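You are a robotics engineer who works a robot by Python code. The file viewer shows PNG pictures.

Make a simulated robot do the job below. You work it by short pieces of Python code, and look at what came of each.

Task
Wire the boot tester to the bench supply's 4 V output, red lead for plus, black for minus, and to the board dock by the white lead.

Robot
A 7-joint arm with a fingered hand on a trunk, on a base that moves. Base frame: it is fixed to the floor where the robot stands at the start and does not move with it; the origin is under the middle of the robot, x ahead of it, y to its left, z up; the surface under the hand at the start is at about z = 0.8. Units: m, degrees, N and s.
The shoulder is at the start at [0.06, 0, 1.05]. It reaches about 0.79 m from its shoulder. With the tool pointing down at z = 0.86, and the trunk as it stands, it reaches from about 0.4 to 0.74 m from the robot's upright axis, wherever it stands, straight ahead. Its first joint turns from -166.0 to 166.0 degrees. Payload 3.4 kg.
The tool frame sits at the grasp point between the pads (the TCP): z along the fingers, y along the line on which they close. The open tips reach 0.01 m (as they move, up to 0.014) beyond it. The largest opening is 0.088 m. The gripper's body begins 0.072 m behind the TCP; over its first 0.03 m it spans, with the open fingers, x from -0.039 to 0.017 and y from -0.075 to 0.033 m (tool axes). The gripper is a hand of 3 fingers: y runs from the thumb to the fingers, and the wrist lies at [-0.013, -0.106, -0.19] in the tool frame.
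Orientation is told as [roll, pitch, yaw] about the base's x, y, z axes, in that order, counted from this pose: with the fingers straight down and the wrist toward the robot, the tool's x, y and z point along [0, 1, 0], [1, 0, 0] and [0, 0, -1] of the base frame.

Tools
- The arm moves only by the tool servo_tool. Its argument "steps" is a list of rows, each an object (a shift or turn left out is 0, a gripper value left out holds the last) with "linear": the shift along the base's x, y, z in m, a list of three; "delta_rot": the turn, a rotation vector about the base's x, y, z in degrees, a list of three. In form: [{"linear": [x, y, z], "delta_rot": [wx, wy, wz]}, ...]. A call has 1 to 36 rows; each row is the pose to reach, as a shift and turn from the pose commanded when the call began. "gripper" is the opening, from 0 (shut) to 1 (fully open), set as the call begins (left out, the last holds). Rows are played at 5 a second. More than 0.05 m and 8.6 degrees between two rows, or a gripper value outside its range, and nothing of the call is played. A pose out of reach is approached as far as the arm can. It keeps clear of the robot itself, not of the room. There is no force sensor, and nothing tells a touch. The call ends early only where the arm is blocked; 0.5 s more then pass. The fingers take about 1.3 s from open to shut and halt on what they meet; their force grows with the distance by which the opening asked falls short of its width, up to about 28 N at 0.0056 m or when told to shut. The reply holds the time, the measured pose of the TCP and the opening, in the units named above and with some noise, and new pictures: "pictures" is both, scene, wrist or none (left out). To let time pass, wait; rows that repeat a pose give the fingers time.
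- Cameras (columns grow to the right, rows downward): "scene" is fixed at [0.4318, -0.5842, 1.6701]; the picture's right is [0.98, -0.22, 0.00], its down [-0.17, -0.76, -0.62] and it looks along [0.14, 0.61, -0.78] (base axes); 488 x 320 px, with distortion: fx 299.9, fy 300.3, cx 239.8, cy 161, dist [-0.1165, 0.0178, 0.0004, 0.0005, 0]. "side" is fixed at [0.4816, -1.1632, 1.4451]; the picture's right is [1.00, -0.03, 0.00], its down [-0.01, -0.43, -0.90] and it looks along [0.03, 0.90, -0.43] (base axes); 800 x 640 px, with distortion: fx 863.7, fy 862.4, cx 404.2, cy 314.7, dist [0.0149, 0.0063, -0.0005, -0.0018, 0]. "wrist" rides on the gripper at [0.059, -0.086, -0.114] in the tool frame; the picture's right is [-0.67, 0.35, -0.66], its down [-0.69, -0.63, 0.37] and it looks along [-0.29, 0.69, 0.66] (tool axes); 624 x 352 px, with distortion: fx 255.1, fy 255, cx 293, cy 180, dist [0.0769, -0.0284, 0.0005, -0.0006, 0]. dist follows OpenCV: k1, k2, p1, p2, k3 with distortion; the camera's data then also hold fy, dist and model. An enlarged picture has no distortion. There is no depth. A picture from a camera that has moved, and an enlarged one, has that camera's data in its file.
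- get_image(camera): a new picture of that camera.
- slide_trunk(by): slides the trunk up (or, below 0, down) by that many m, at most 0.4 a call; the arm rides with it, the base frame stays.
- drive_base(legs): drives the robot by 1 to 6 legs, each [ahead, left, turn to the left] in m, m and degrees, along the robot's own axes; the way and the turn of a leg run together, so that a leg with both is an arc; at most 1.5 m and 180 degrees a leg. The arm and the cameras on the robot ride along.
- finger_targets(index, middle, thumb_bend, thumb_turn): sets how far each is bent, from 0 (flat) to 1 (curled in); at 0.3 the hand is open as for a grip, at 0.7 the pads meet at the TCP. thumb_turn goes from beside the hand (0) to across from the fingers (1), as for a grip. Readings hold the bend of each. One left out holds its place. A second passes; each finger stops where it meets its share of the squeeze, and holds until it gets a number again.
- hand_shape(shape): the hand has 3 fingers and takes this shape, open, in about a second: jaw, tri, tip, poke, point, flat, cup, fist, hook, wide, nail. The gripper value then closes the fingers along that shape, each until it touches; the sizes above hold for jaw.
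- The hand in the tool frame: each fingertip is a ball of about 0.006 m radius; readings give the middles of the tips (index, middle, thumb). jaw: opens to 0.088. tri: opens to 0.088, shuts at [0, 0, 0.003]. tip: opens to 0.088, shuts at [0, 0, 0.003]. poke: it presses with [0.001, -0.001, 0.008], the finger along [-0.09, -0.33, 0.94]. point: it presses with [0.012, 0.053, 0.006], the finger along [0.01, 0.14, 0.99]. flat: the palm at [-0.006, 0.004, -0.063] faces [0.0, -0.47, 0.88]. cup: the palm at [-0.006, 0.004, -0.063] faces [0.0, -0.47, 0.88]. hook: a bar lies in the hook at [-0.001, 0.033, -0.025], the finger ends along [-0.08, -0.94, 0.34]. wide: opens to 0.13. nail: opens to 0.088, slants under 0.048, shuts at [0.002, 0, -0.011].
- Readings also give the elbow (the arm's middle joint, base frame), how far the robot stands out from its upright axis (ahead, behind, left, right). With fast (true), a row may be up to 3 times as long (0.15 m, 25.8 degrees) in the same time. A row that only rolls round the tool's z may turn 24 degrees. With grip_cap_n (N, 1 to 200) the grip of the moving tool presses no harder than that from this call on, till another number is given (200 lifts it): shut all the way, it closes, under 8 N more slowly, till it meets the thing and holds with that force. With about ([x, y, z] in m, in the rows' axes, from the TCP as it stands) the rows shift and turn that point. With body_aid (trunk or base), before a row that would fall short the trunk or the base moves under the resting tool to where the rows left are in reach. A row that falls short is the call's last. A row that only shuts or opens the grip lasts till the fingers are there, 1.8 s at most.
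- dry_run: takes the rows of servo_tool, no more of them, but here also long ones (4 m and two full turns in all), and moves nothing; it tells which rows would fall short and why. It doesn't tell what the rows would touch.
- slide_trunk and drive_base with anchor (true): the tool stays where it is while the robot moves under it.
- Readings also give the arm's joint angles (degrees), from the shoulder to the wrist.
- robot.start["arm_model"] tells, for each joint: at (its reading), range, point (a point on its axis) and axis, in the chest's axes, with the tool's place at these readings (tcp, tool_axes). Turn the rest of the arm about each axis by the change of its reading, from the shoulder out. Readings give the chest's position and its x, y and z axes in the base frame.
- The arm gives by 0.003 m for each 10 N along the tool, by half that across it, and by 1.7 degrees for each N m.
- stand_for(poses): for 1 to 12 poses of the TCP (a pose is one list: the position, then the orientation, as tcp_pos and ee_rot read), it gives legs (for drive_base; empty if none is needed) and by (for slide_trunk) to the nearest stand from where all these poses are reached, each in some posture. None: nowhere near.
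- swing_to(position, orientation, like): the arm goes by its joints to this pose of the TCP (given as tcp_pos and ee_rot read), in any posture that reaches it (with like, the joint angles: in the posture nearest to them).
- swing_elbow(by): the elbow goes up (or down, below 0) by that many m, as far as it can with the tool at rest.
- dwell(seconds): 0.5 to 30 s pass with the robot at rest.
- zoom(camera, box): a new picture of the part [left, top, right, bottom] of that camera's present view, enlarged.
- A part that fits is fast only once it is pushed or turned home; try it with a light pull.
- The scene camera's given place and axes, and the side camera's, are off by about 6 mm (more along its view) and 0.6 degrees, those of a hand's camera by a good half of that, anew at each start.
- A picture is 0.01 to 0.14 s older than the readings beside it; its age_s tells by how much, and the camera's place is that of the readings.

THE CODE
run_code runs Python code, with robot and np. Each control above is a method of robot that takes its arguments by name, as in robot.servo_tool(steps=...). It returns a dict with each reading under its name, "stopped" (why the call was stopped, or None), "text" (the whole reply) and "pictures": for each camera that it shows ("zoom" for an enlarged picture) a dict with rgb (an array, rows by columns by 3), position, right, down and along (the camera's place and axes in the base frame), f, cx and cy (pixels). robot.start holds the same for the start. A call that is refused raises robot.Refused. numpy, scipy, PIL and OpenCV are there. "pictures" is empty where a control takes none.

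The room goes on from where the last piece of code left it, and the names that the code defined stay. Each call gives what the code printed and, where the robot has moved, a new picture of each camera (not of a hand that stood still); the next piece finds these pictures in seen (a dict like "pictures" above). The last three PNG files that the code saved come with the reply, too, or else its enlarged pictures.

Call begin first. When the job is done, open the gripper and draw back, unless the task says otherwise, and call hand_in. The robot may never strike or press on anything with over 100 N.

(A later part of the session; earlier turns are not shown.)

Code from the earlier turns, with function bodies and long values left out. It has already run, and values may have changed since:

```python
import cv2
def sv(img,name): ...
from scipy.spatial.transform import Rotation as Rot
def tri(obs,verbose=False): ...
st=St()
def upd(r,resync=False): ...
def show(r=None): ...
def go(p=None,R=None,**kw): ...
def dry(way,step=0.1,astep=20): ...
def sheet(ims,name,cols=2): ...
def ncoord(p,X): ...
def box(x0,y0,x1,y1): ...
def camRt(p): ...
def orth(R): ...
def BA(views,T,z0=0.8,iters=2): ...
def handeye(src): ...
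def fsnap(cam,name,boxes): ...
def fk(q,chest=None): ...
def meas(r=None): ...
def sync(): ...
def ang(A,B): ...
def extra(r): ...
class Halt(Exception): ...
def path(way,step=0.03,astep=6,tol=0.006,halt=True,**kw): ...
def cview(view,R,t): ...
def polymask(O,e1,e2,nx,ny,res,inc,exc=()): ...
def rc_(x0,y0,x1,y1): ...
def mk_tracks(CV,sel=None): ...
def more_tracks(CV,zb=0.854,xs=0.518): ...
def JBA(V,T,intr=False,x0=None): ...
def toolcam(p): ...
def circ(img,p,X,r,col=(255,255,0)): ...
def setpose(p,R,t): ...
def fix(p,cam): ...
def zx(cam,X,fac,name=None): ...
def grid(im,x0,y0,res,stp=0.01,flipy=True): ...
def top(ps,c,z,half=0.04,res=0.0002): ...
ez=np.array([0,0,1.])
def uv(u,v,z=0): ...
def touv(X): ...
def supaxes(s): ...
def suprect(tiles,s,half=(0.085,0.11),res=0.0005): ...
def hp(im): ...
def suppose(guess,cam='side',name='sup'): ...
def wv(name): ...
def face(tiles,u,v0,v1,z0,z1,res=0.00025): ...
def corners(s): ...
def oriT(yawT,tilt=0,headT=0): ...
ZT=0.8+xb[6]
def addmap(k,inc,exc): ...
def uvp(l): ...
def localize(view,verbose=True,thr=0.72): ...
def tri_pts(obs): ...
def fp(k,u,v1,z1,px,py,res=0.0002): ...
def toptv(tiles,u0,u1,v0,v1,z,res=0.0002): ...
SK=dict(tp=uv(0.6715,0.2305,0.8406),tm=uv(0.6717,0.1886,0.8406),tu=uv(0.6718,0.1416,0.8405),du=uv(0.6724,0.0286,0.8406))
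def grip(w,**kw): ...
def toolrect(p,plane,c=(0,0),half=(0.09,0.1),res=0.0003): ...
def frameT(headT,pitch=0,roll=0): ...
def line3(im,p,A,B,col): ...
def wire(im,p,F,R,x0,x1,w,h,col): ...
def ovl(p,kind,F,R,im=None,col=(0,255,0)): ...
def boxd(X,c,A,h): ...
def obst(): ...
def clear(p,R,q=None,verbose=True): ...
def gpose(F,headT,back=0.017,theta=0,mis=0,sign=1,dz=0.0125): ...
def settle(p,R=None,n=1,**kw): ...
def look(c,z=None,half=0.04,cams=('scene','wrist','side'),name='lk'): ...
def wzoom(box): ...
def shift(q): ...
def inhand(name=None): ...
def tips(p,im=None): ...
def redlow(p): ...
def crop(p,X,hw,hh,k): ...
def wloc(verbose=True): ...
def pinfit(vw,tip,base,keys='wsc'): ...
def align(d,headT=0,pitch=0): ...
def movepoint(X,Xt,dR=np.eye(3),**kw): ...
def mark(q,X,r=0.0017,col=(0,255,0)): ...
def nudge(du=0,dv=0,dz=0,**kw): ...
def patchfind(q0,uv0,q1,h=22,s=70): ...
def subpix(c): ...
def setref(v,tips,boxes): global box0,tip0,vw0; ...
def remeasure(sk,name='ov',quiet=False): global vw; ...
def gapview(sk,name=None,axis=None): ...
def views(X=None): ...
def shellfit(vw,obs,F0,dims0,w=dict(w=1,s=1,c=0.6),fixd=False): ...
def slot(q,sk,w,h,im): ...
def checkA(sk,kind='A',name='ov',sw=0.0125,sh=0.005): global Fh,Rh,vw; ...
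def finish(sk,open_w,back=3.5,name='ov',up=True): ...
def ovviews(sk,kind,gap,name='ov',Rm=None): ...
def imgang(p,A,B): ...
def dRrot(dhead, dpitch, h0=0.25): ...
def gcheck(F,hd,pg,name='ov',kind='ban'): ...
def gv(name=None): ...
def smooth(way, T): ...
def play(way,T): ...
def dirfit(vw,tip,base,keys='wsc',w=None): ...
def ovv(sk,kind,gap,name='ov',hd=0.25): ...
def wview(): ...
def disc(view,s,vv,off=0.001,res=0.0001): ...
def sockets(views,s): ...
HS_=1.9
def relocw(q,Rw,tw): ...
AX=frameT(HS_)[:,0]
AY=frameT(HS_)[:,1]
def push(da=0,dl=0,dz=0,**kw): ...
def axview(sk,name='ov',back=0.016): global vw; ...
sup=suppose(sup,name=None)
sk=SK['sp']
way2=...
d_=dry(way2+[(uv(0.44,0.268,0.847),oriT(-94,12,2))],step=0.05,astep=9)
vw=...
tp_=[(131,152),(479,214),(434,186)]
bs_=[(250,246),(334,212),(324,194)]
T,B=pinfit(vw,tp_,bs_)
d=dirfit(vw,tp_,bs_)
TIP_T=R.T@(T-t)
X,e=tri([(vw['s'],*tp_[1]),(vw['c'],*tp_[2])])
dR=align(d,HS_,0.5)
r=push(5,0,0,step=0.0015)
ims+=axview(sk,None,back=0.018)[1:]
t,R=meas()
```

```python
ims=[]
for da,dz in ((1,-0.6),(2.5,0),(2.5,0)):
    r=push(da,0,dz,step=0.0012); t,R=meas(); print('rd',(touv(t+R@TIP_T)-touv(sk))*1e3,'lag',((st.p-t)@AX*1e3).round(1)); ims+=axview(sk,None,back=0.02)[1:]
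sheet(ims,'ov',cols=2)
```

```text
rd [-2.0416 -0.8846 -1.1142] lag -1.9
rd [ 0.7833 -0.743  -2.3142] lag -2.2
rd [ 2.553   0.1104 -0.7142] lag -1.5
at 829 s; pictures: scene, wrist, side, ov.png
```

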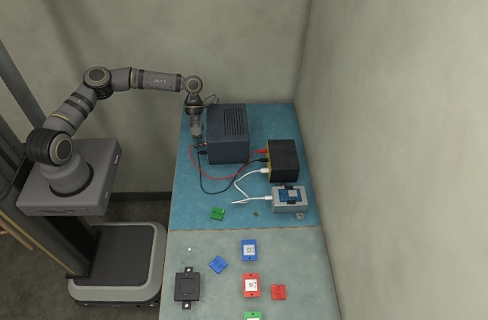

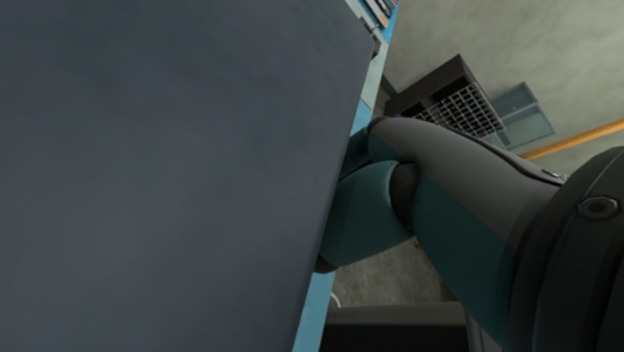

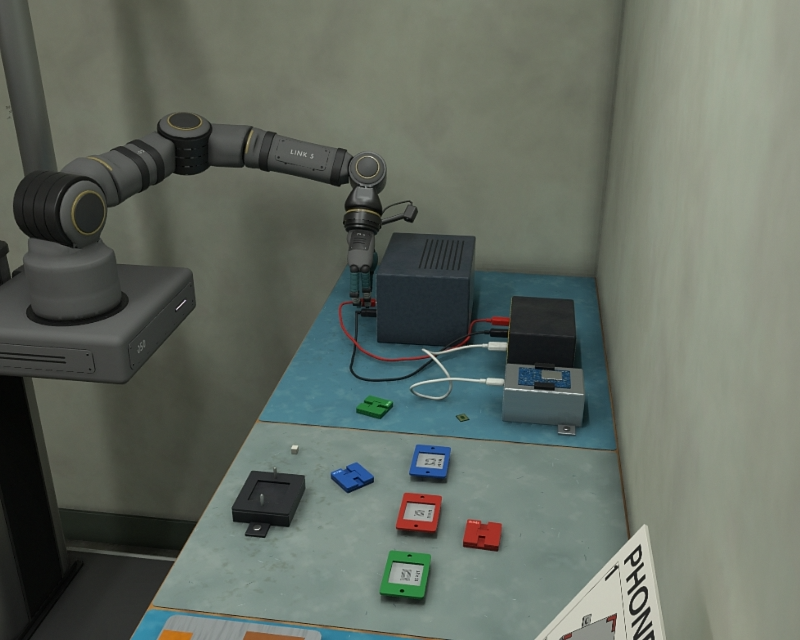

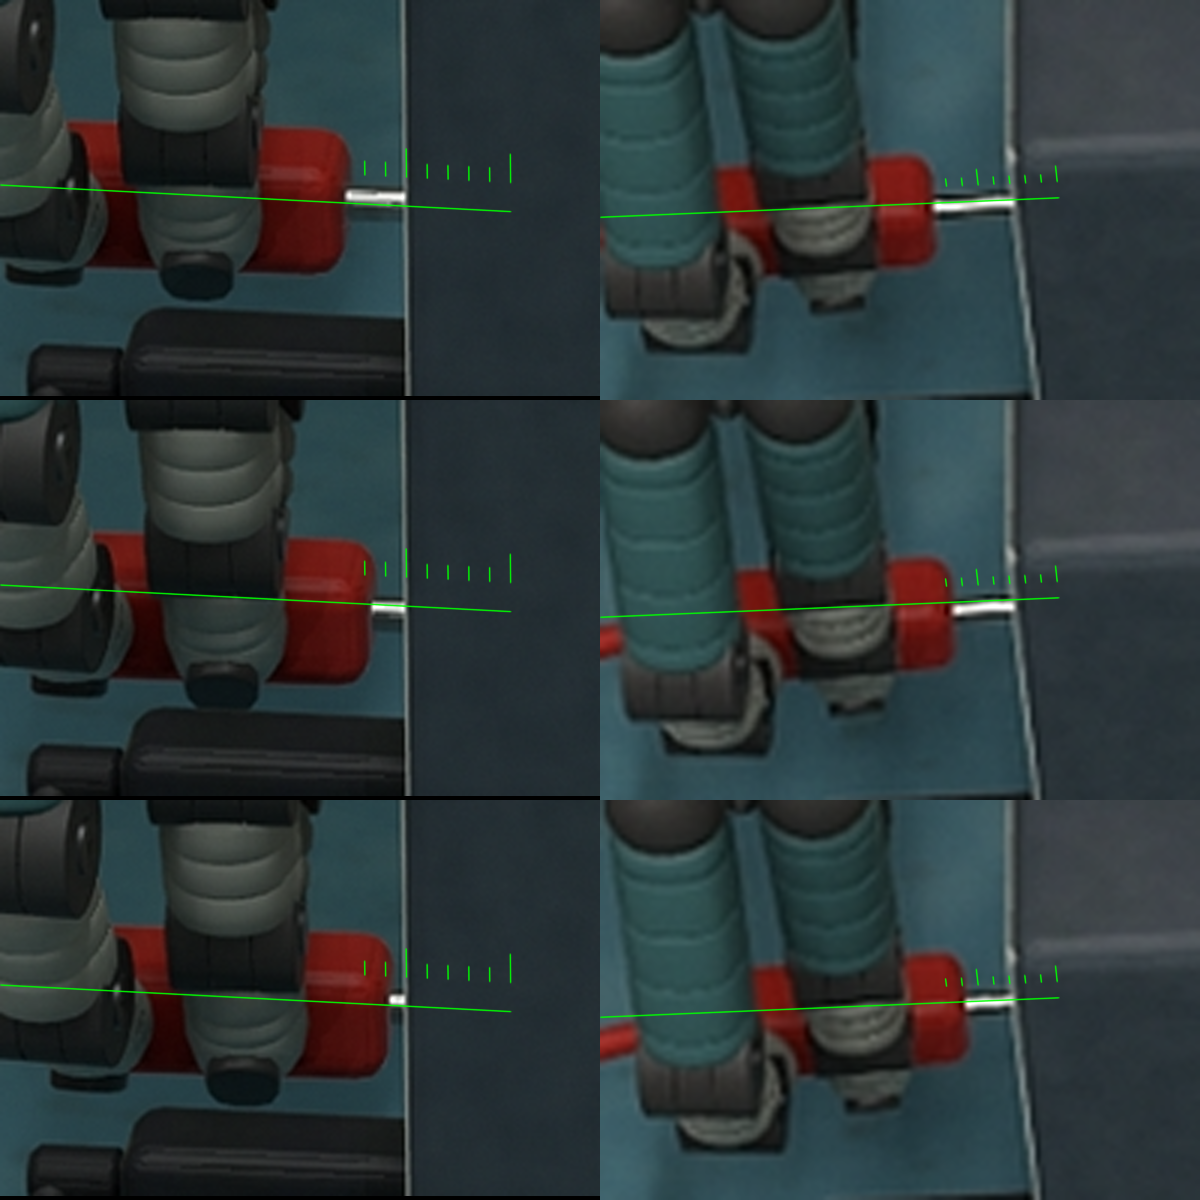

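```python
r=push(4,0,0.2,step=0.0012); t,R=meas(); print('lag',((st.p-t)@AX*1e3).round(1)); clear(t,R); ims=axview(sk,None,back=0.024)[1:]
r=grip(0.0,grip_cap_n=3); r=upd(robot.dwell(seconds=0.5))
t,R=meas(); G=t+R@np.array([-0.001,-0.004,0.006])
movepoint(G,G+0.0004*ez+0.0005*AX,dRrot(2,10,HS_),step=0.002,astep=1.2); r=upd(robot.dwell(seconds=0.5)); print(touv(r['tcp_pos']),touv(st.p),r['gripper_width'],r['fingertips'])
t,R=meas(); clear(t+0.012*AX,R)
ims+=axview(sk,None,back=0.024)[1:]; sheet(ims,'ov',cols=2); q=zx('side',meas()[0]+[0,0,0.06],4,'a')
```

```text
lag -1.5
clear {'sup': (0.003, 'h5')}
[0.4269 0.2658 0.8474] [0.4263 0.2664 0.8475] 0.0057 [[0.0048, 0.0058, 0.004], [-0.0091, 0.0072, 0.0033], [-0.0003, -0.0138, 0.0037]]
clear {'sup': (0.005, 'h5')}
at 835 s; pictures: scene, wrist, side, ov.png, a.png
```

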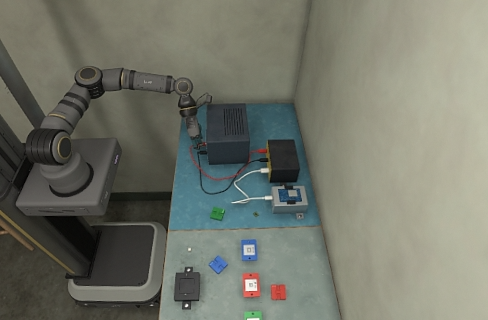

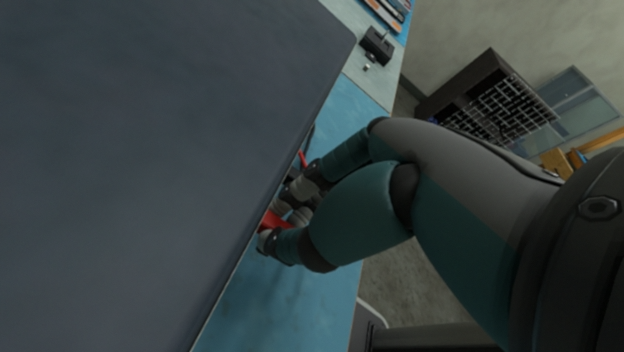

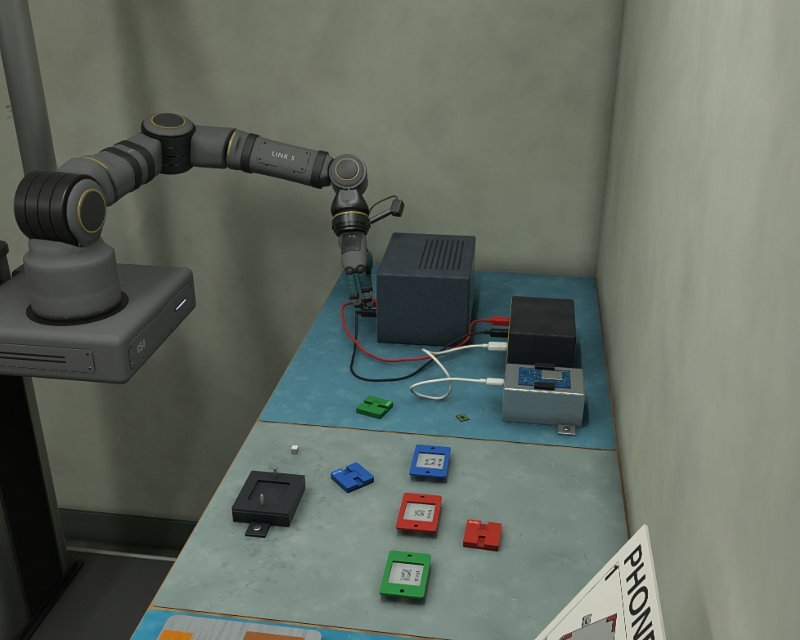

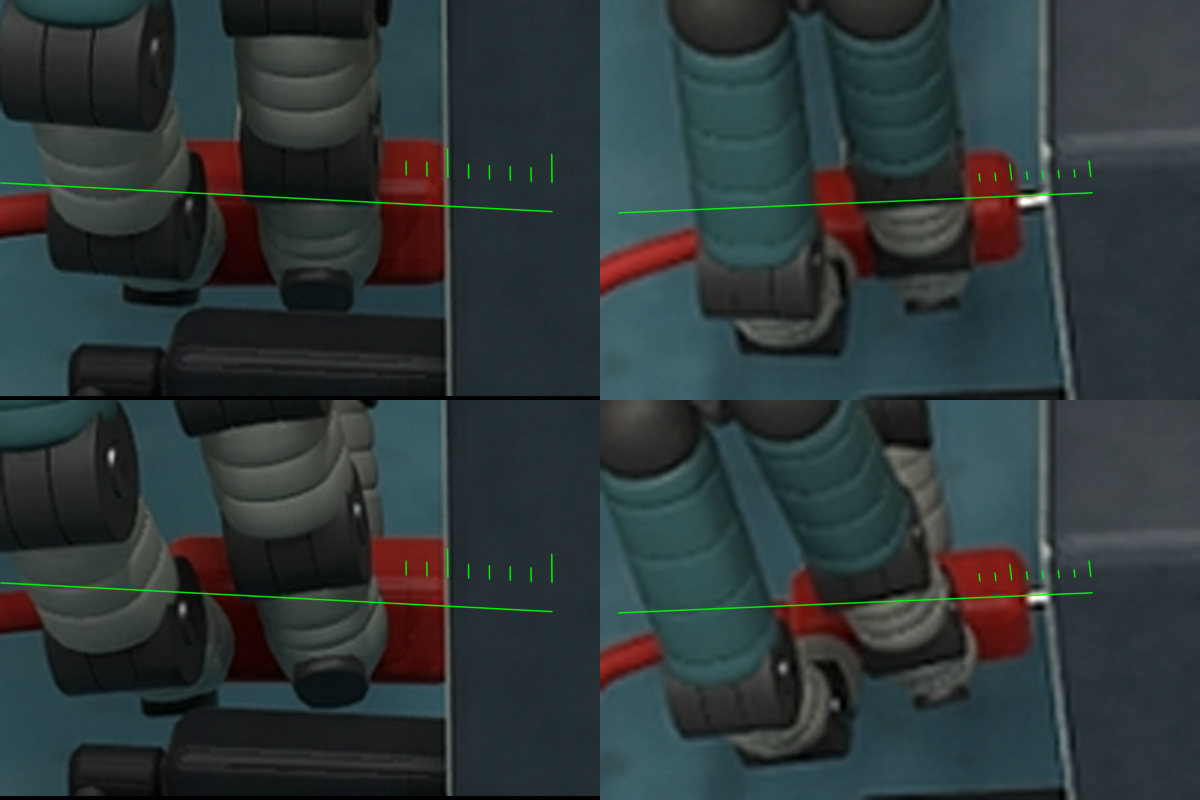

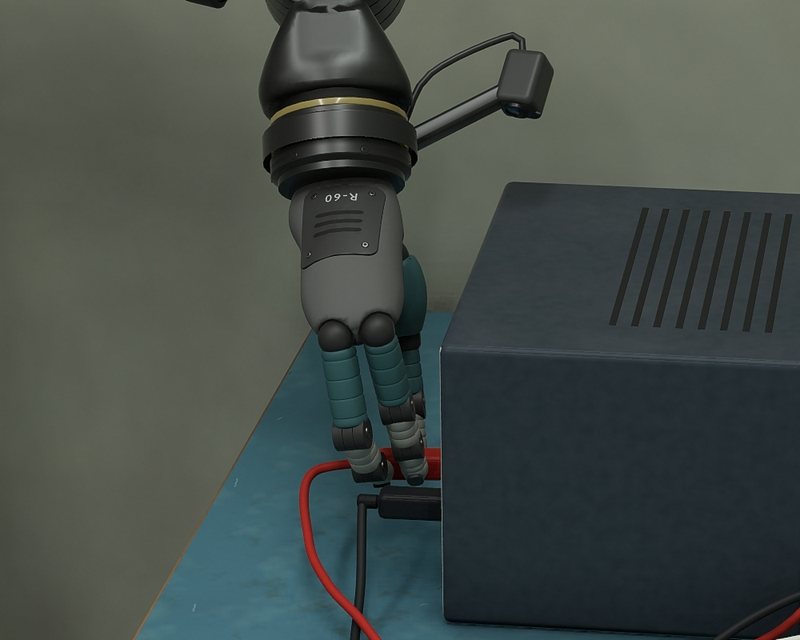

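```python
def rearview(sk):
    ims=axview(sk,None,back=0.024)[1:]
    for im,k in zip(ims,'sc'):
        A=sk-0.030*AX; line3(im,vw[k],A+0.004*ez+0.0055*AY,A+0.014*ez+0.0055*AY,(255,0,255))
    return ims
r=push(1.5,0.4,1.0,step=0.001); r=grip(0.0,grip_cap_n=15); ims=rearview(sk)
for da,dz in ((3,0),(2.5,0)):
    r=push(da,0,dz,step=0.001,tol=0.012); t,R=meas(); print('lag',((st.p-t)@AX*1e3).round(1),r['fingertips']); ims+=rearview(sk)
sheet(ims,'ov',cols=2)
```

```text
lag 1.0 [[0.005, 0.0054, 0.0043], [-0.0097, 0.0077, 0.002], [-0.0012, -0.0127, 0.0022]]
lag 1.7 [[0.0052, 0.0061, 0.0047], [-0.0097, 0.0077, 0.002], [-0.0015, -0.0115, 0.0018]]
at 840 s; pictures: scene, wrist, side, ov.png
```

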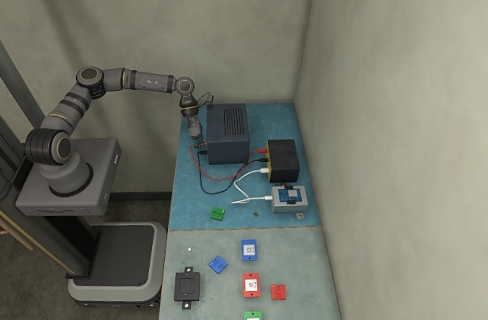

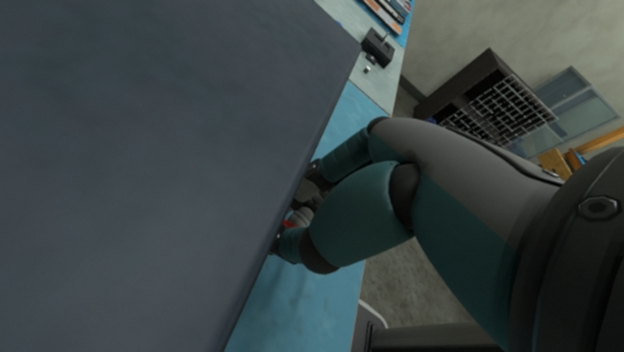

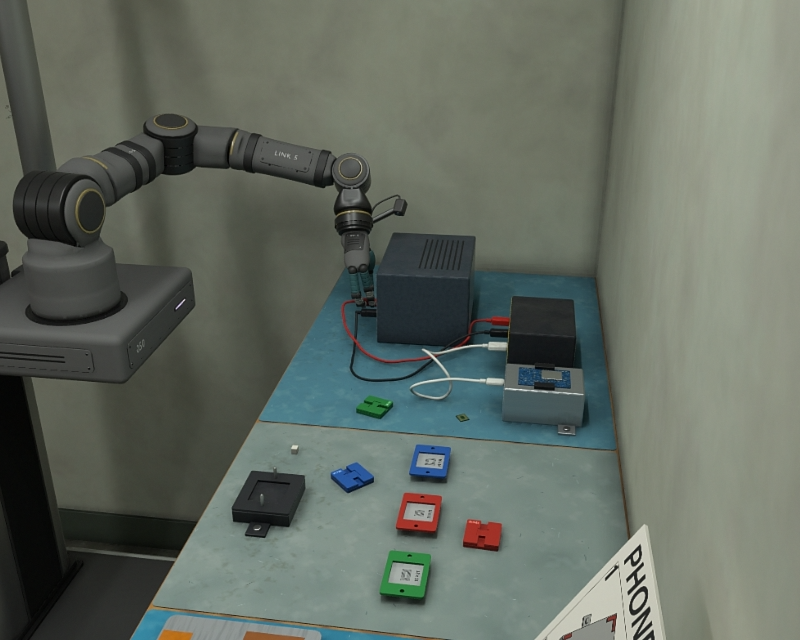

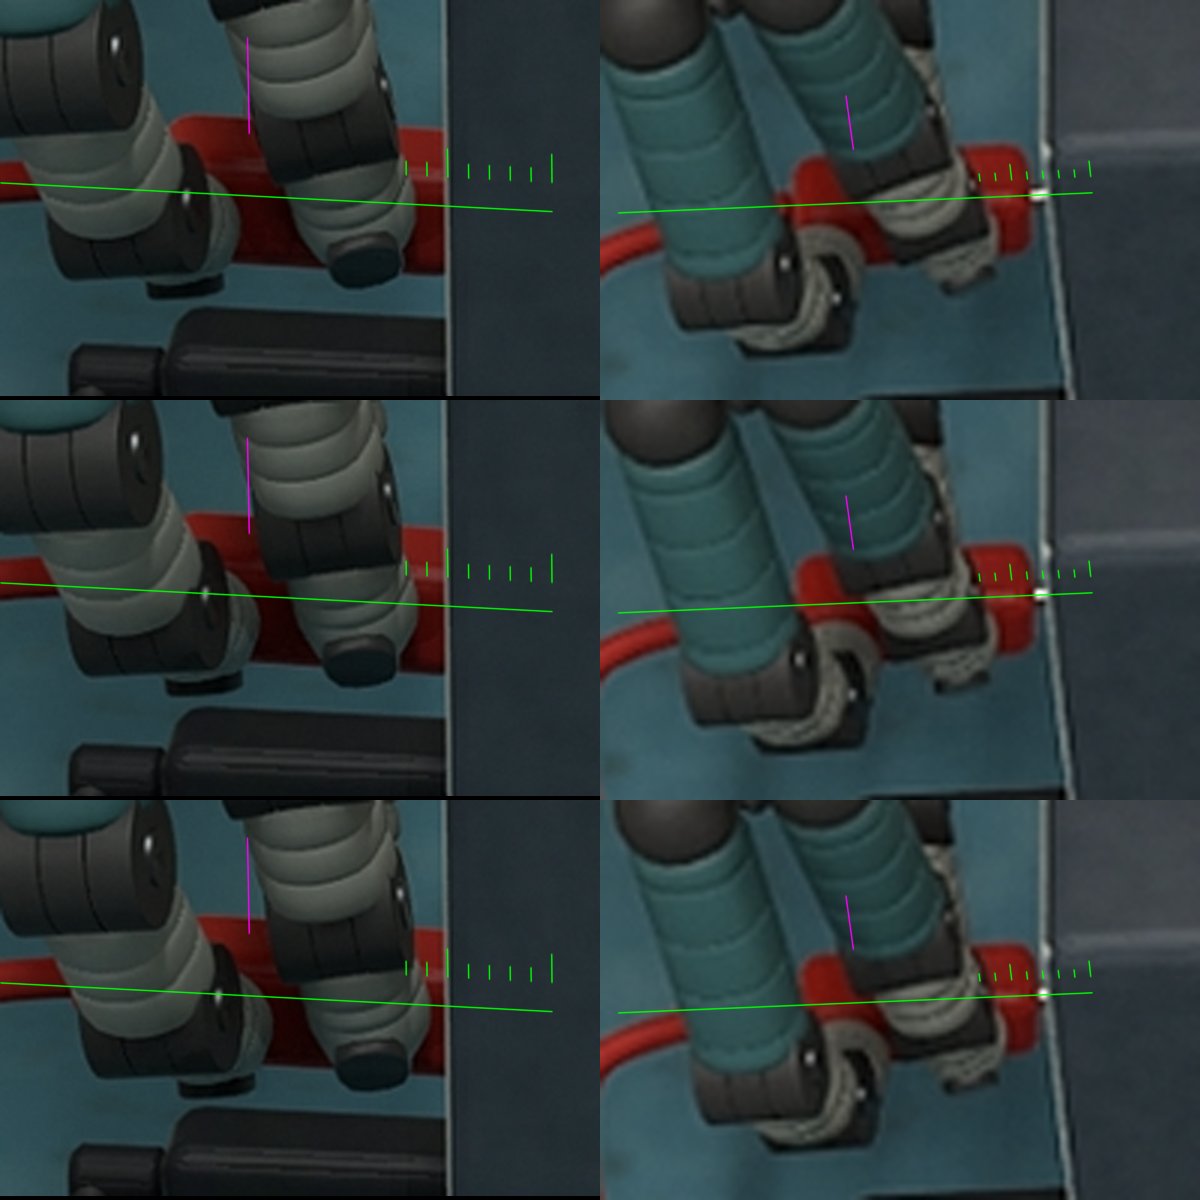

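```python
r=grip(0.0,grip_cap_n=20); ims=[]
for da,dl,dz in ((1.5,0,-0.7),(2,0,0),(2,0,0)):
    r=push(da,dl,dz,step=0.001,tol=0.012); t,R=meas(); print('lag',((st.p-t)@AX*1e3).round(1),((st.p-t)@AY*1e3).round(1),((st.p-t)[2]*1e3).round(1),r['fingertips']); ims+=rearview(sk)
sheet(ims,'ov',cols=2)
```

```text
lag 0.4 -0.5 -0.4 [[0.0047, 0.005, 0.0043], [-0.0087, 0.0068, 0.0035], [-0.0003, -0.0118, 0.0016]]
lag 2.1 -1.2 -1.0 [[0.0047, 0.005, 0.0043], [-0.0087, 0.0068, 0.0035], [-0.0013, -0.0119, 0.0023]]
lag 1.3 -0.0 1.0 [[0.0047, 0.005, 0.0043], [-0.0087, 0.0068, 0.0035], [-0.0002, -0.0129, 0.0022]]
at 844 s; pictures: scene, wrist, side, ov.png
```

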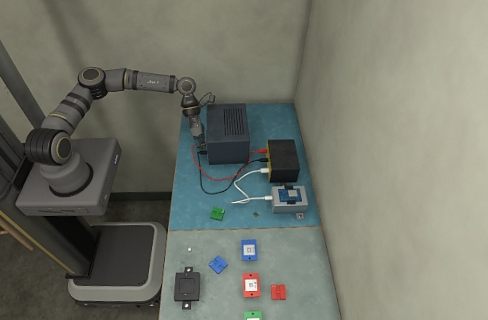

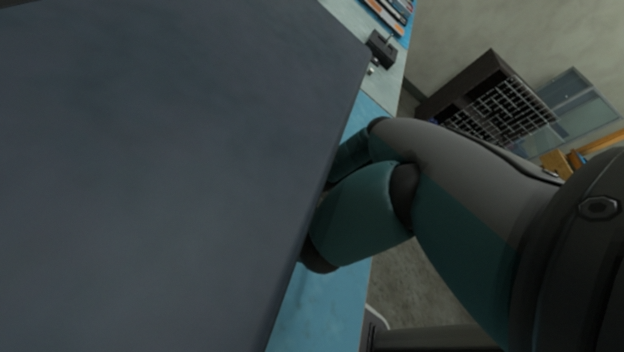

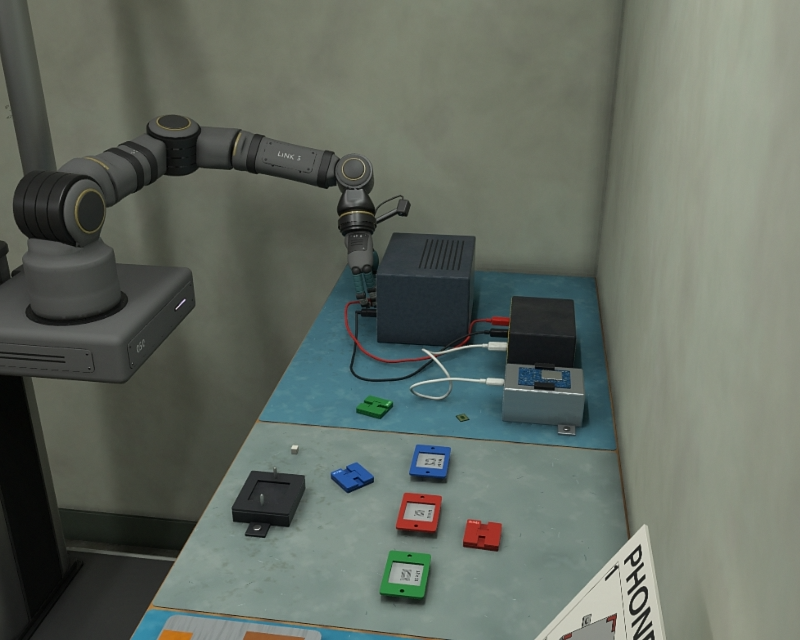

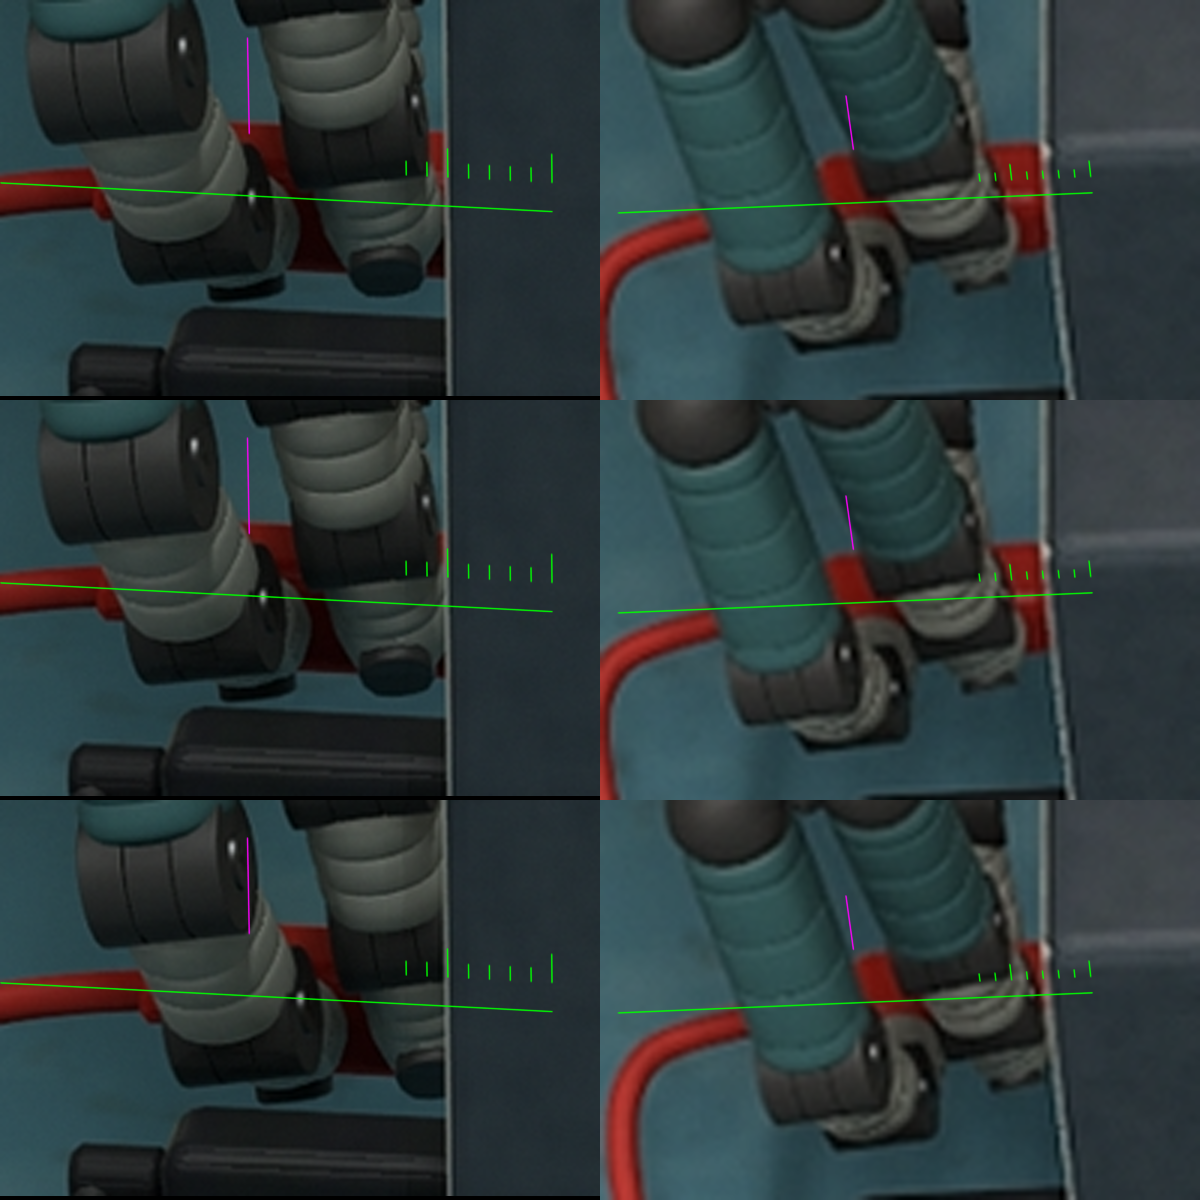

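```python
ims=[]
r=push(1.5,0,0,step=0.001,tol=0.012); t,R=meas(); print('lag',((st.p-t)@AX*1e3).round(1)); ims+=rearview(sk)
r=push(-3.5,0,0,step=0.002,tol=0.012); r=grip(0.0,grip_cap_n=2); r=upd(robot.dwell(seconds=0.5))
r=push(-3,0,0,step=0.001,tol=0.012); ims+=rearview(sk)
r=grip(0.022,grip_cap_n=10); r=upd(robot.dwell(seconds=0.5)); print(r['fingertips'])
go(st.p+uv(-0.004,0.002,0.012),step=0.003); go(st.p+uv(-0.005,0,0.02),step=0.007); go(st.p+uv(-0.045,0,0.02),step=0.015); r=upd(robot.dwell(seconds=0.5))
ims+=rearview(sk); sheet(ims,'ov',cols=2)
vw=ovv(sk,'ban',0.0,name='a',hd=HS_)
sup=suppose(sup,name=None); print(touv([*sup[:2],0]))
```

```text
lag 2.7
[[0.0053, 0.0173, 0.0029], [-0.0084, 0.016, 0.0028], [0.0003, -0.018, 0.0034]]
supply [ 0.5744  0.1986 -9.2   ] score 0.98 moved 0.1002 turned -11.2
[0.526  0.3046 0.    ]
at 856 s; pictures: scene, wrist, side, ov.png, a.png
```

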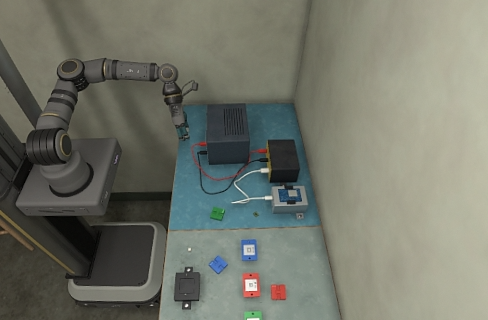

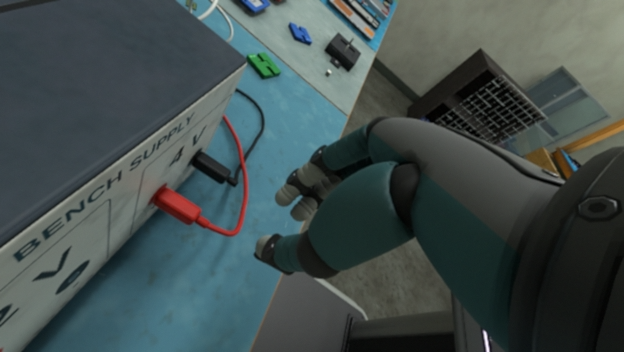

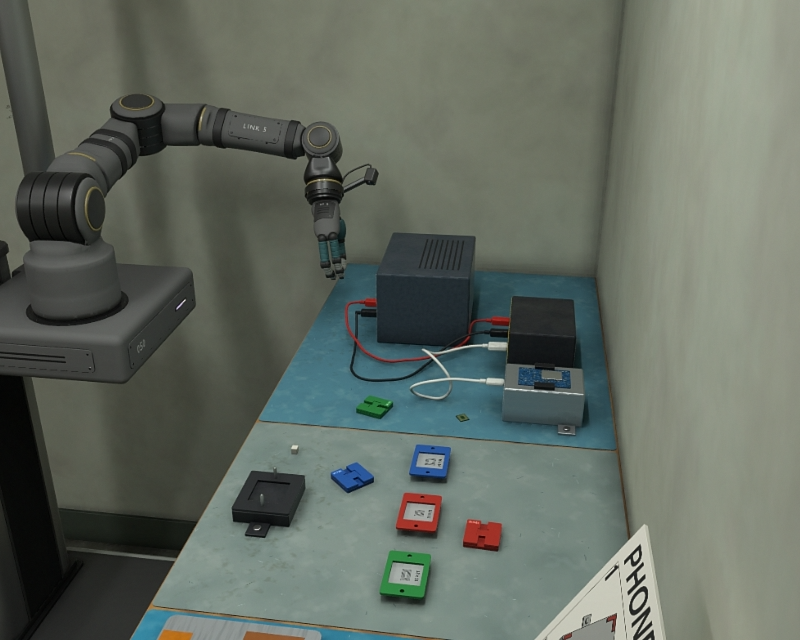

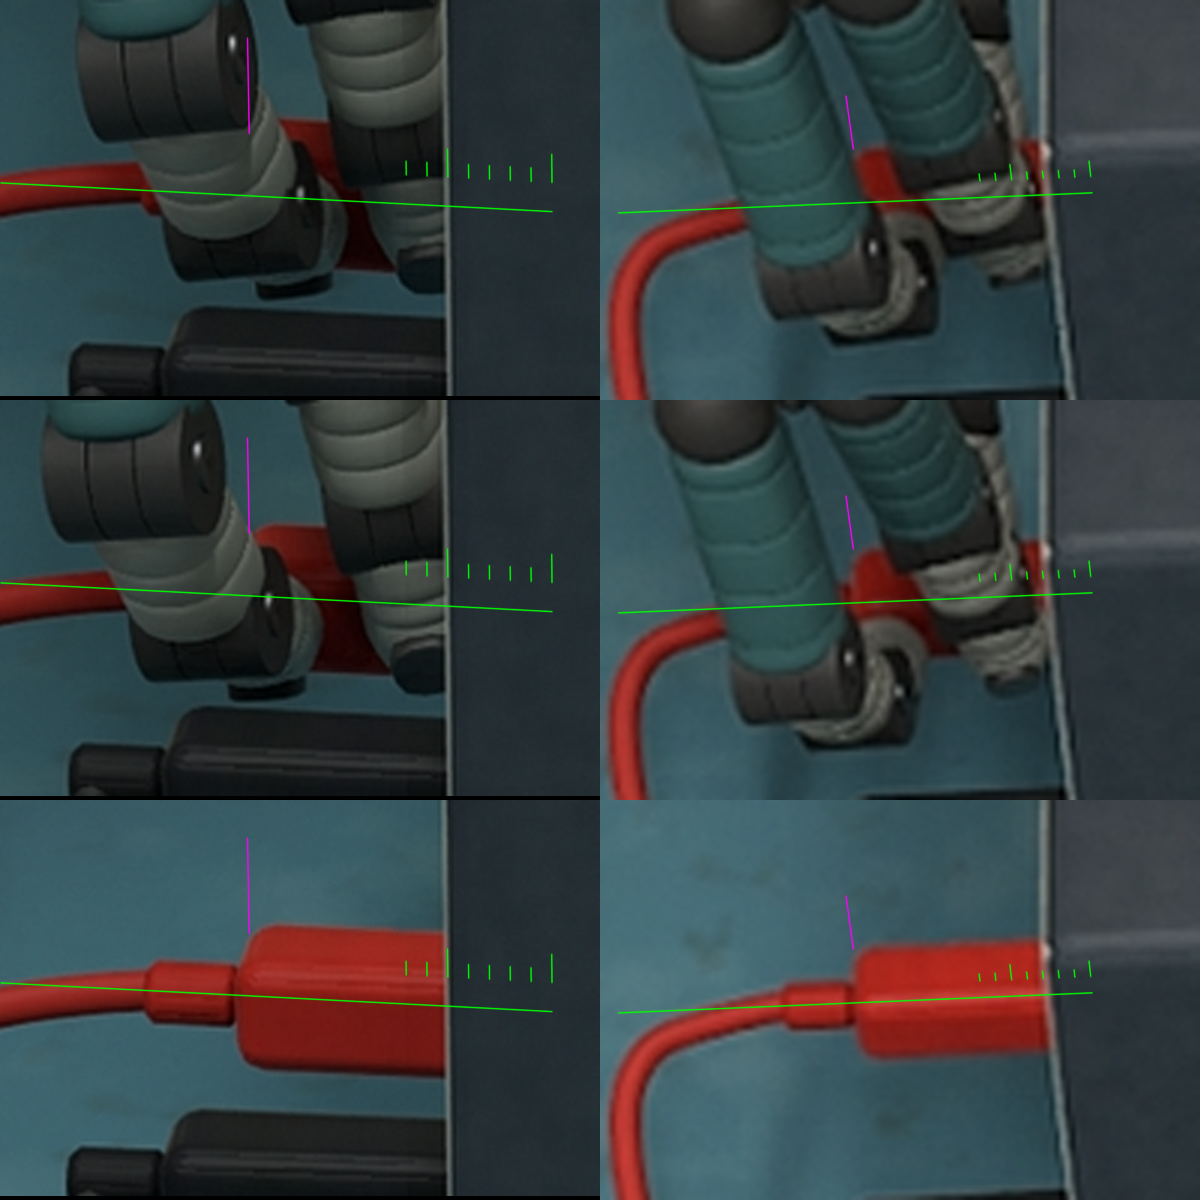

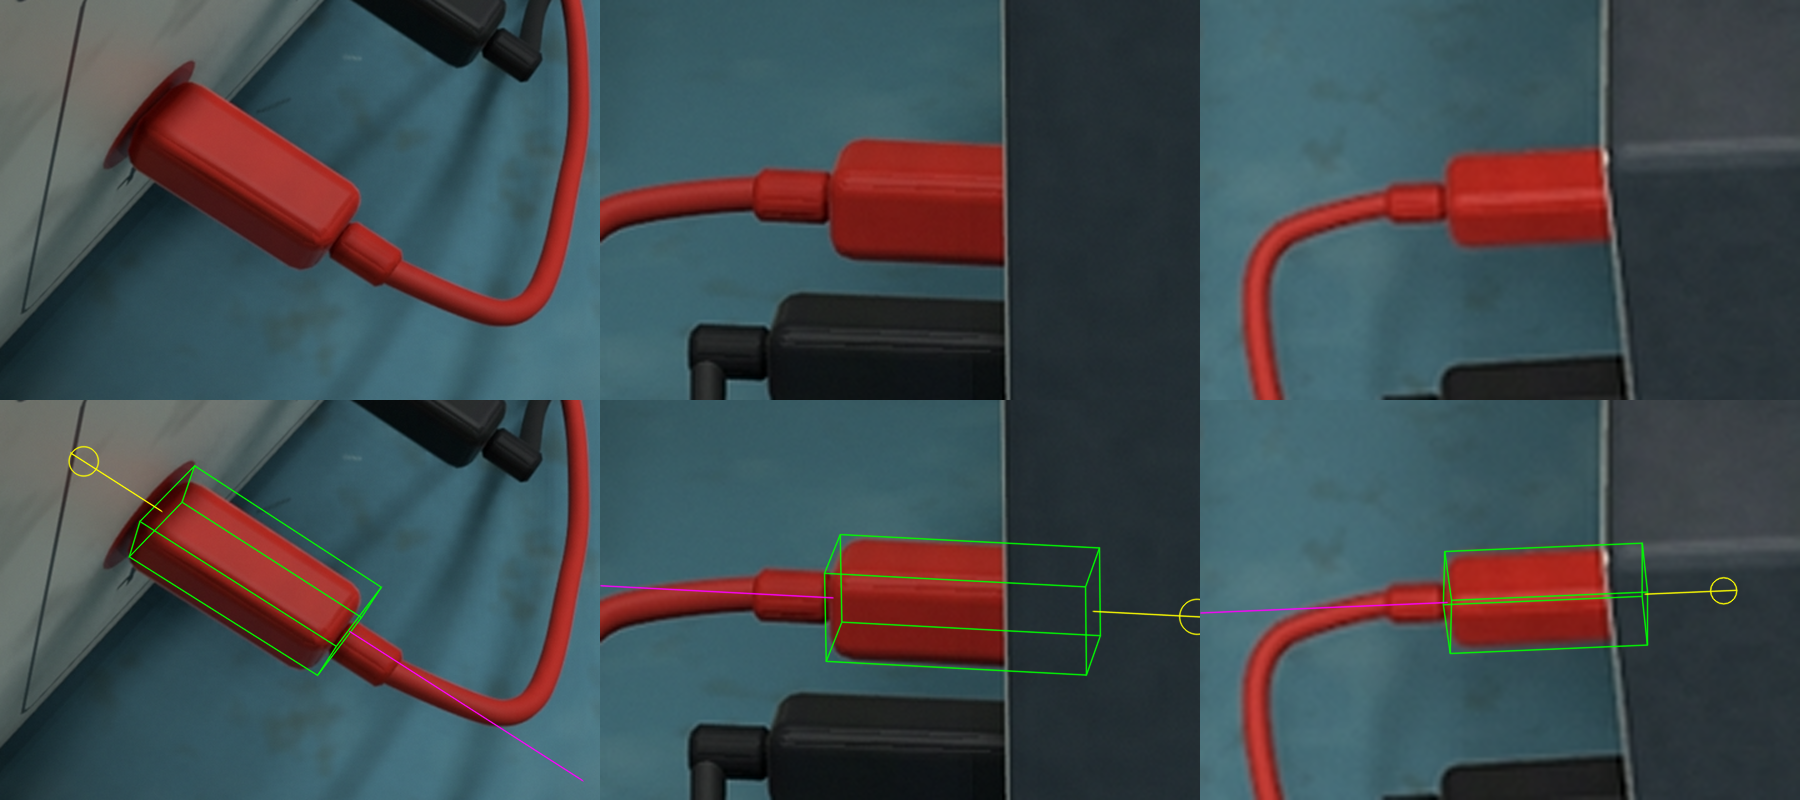

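```python
go(uv(0.38,0.24,1.0),oriT(-80,0,0)); go(uv(0.42,0.16,1.08),oriT(-30,0,0)); print(st.last['joint angles'])
r=robot.swing_to(position=[float(x) for x in st.p],orientation=[0,0,-41],like=[-12,-3,3,107,-31,53,57]); r=upd(r,resync=True); show()
r=upd(robot.drive_base(legs=[[0.10,0.05,0]]),resync=True); print(r['stopped'],extra(r),touv([*r['robot x, y, heading'][:2],0]))
r=robot.servo_tool(steps=[dict(linear=[0,0,0])],grip_cap_n=200)
r=upd(robot.hand_shape(shape='hook')); r=upd(robot.dwell(seconds=1.5)); r=upd(robot.finger_targets(index=0.385,middle=0.385)); r=upd(robot.dwell(seconds=1.0)); print(r['fingertips'])
Rh=oriT(92); uc=0.508
wayH=[(uv(0.52,0.28,1.05),oriT(30)),(uv(uc,0.385,1.0),Rh)]
d_=dry(wayH+[(uv(uc,0.385,0.904),Rh),(uv(uc,0.27,0.904),Rh)],step=0.05,astep=10)
```

```text
[-100.5, 32.4, -102.8, 104.1, 14.3, 51.1, 29.4]
t 862.5 tcp [0.4425, 0.0772, 1.0807] rot [-0.1, -0.2, -40.8] w 0.0221 stopped None 
  q [-26.0, -1.9, -6.4, 105.2, -34.1, 55.8, 64.0] elbow [0.0485, 0.0888, 1.306] trunk [-0.519, 0.071] base [-0.0345, 0.095, -10.7]
None [] [0.046  0.1403 0.    ]
[[0.005, 0.0412, 0.0035], [-0.0089, 0.0415, 0.0037], [0.0411, 0.0396, -0.0346]]
every row is in reach
fingertips at the last pose, as now bent (base frame): [[0.552, 0.209, 0.901], [0.566, 0.207, 0.901], [0.517, 0.214, 0.939]]
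at 870 s; pictures: scene, wrist, side
```

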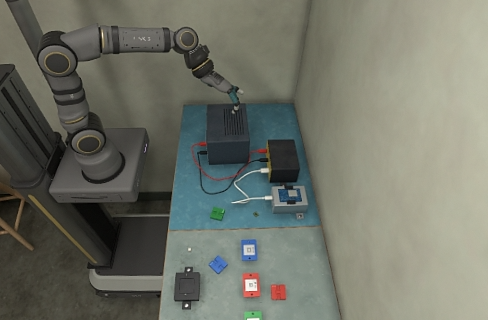

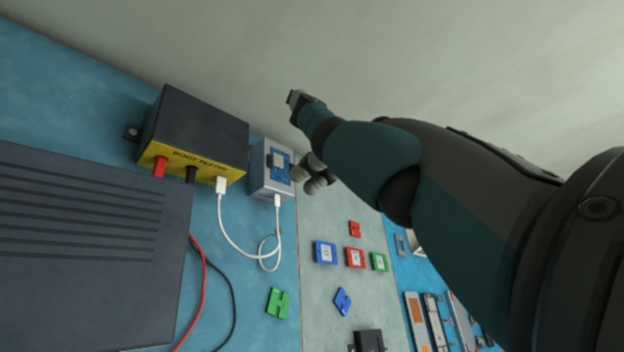

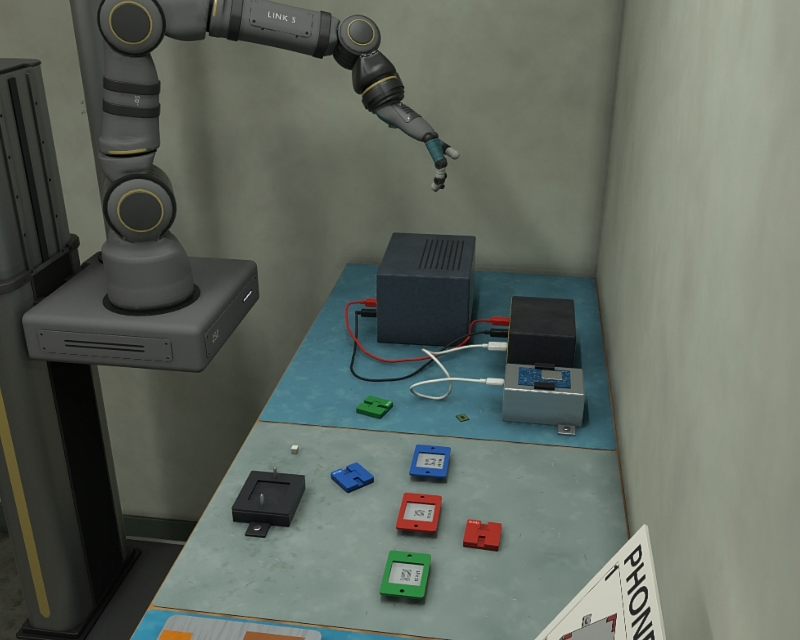

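```python
path(wayH,step=0.025); show()
go(uv(uc,0.385,0.93),step=0.02); go(uv(uc,0.385,0.904),step=0.008)
go(uv(uc,0.366,0.904),step=0.004,tol=0.012); print(touv(meas()[0]))
go(uv(uc,0.322,0.904),step=0.003,tol=0.016); r=upd(robot.dwell(seconds=0.5)); print(touv(meas()[0]),r['fingertips'])
def supcheck(guess,name='ov'):
    ims=[]
    for cam,fac in (('side',3),('scene',3.2)):
        q=zx(cam,uv(0.535,0.16,ZT+0.04),fac); im=q['rgb'].copy(); C=corners(guess)
        for i in range(4):
            a,b=C[i].copy(),C[(i+1)%4].copy(); a[2]=b[2]=0.923; line3(im,q,a,b,(0,255,0))
        if cam=='scene': im=cv2.resize(im,(976,640),interpolation=cv2.INTER_CUBIC)
        ims.append(im)
    sheet(ims,name,cols=2)
supcheck([*uv(0.526,0.275,0)[:2],-7.5])
```

```text
t 874.8 tcp [0.5727, 0.2812, 1.0013] rot [0.1, 0.0, 80.9] w 0.0374 stopped None 
  q [-22.4, 24.8, -5.3, 85.8, 42.4, 64.9, -91.1] elbow [0.2669, 0.1426, 1.2661] trunk [-0.519, 0.071] base [0.0718, 0.1289, -11.0]
[0.5086 0.3674 0.9042]
[0.5052 0.3321 0.9049] [[0.0083, 0.0393, 0.0033], [-0.0096, 0.041, 0.004], [0.0411, 0.0396, -0.0346]]
at 884 s; pictures: scene, wrist, side, ov.png
```

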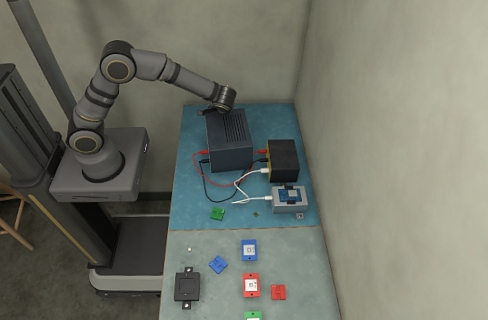

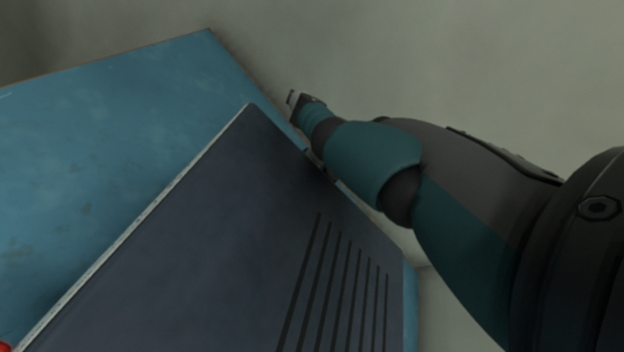

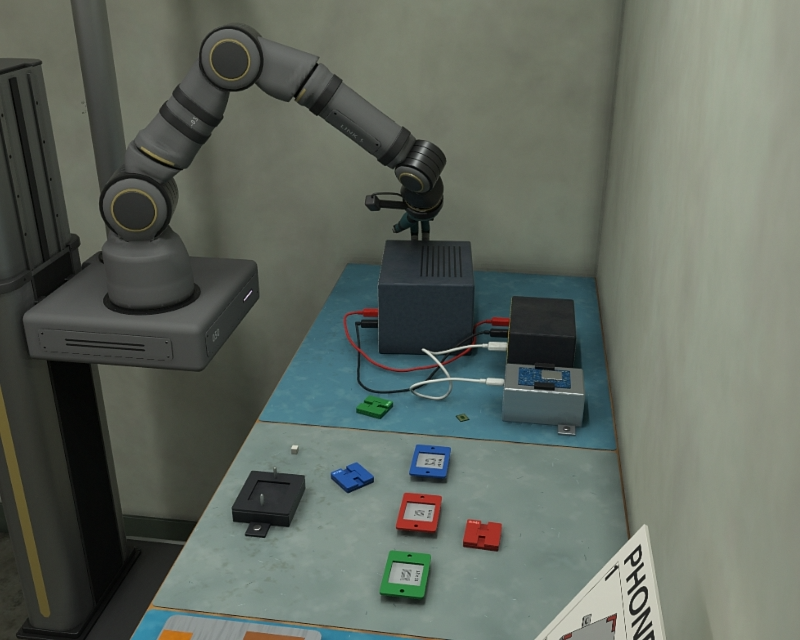

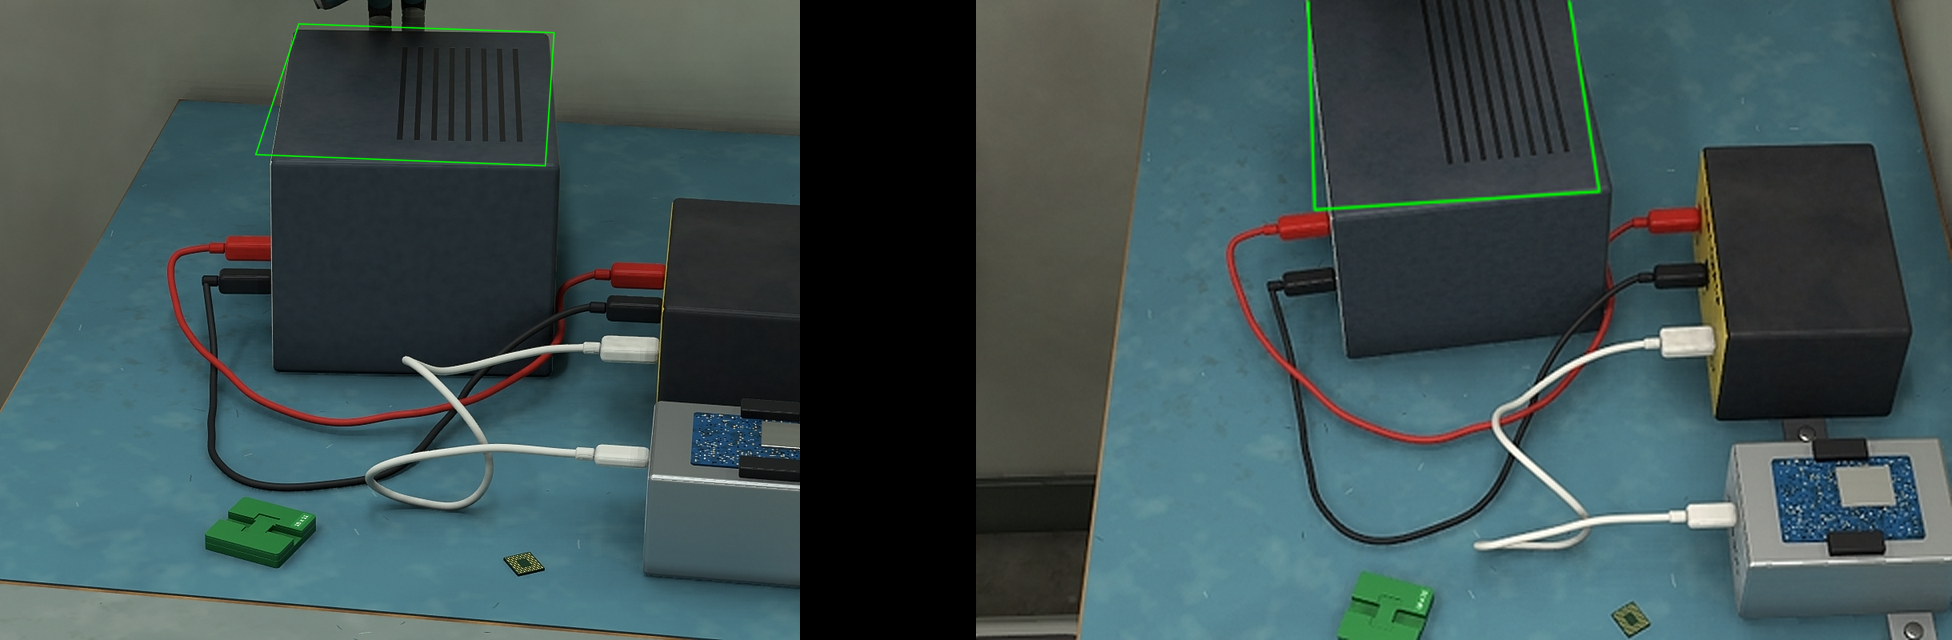

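```python
sup=suppose([*uv(0.529,0.269,0)[:2],-6]); print(touv([*sup[:2],0]),[touv(c).round(4) for c in corners(sup)])
a=zx('scene',uv(0.52,0.10,ZT),3.2)
sv(toptv([a],0.38,0.70,-0.04,0.26,ZT+0.003,0.0004),'top.png')
```

```text
supply [ 0.5702  0.1647 -4.8   ] score 0.98 moved 0.0682 turned -6.8
[0.5283 0.2704 0.    ] [array([0.4646, 0.1629, 0.    ]), array([0.6137, 0.1791, 0.    ]), array([0.5921, 0.3779, 0.    ]), array([0.443 , 0.3617, 0.    ])]
at 884 s; pictures: sup.png, top.png
```

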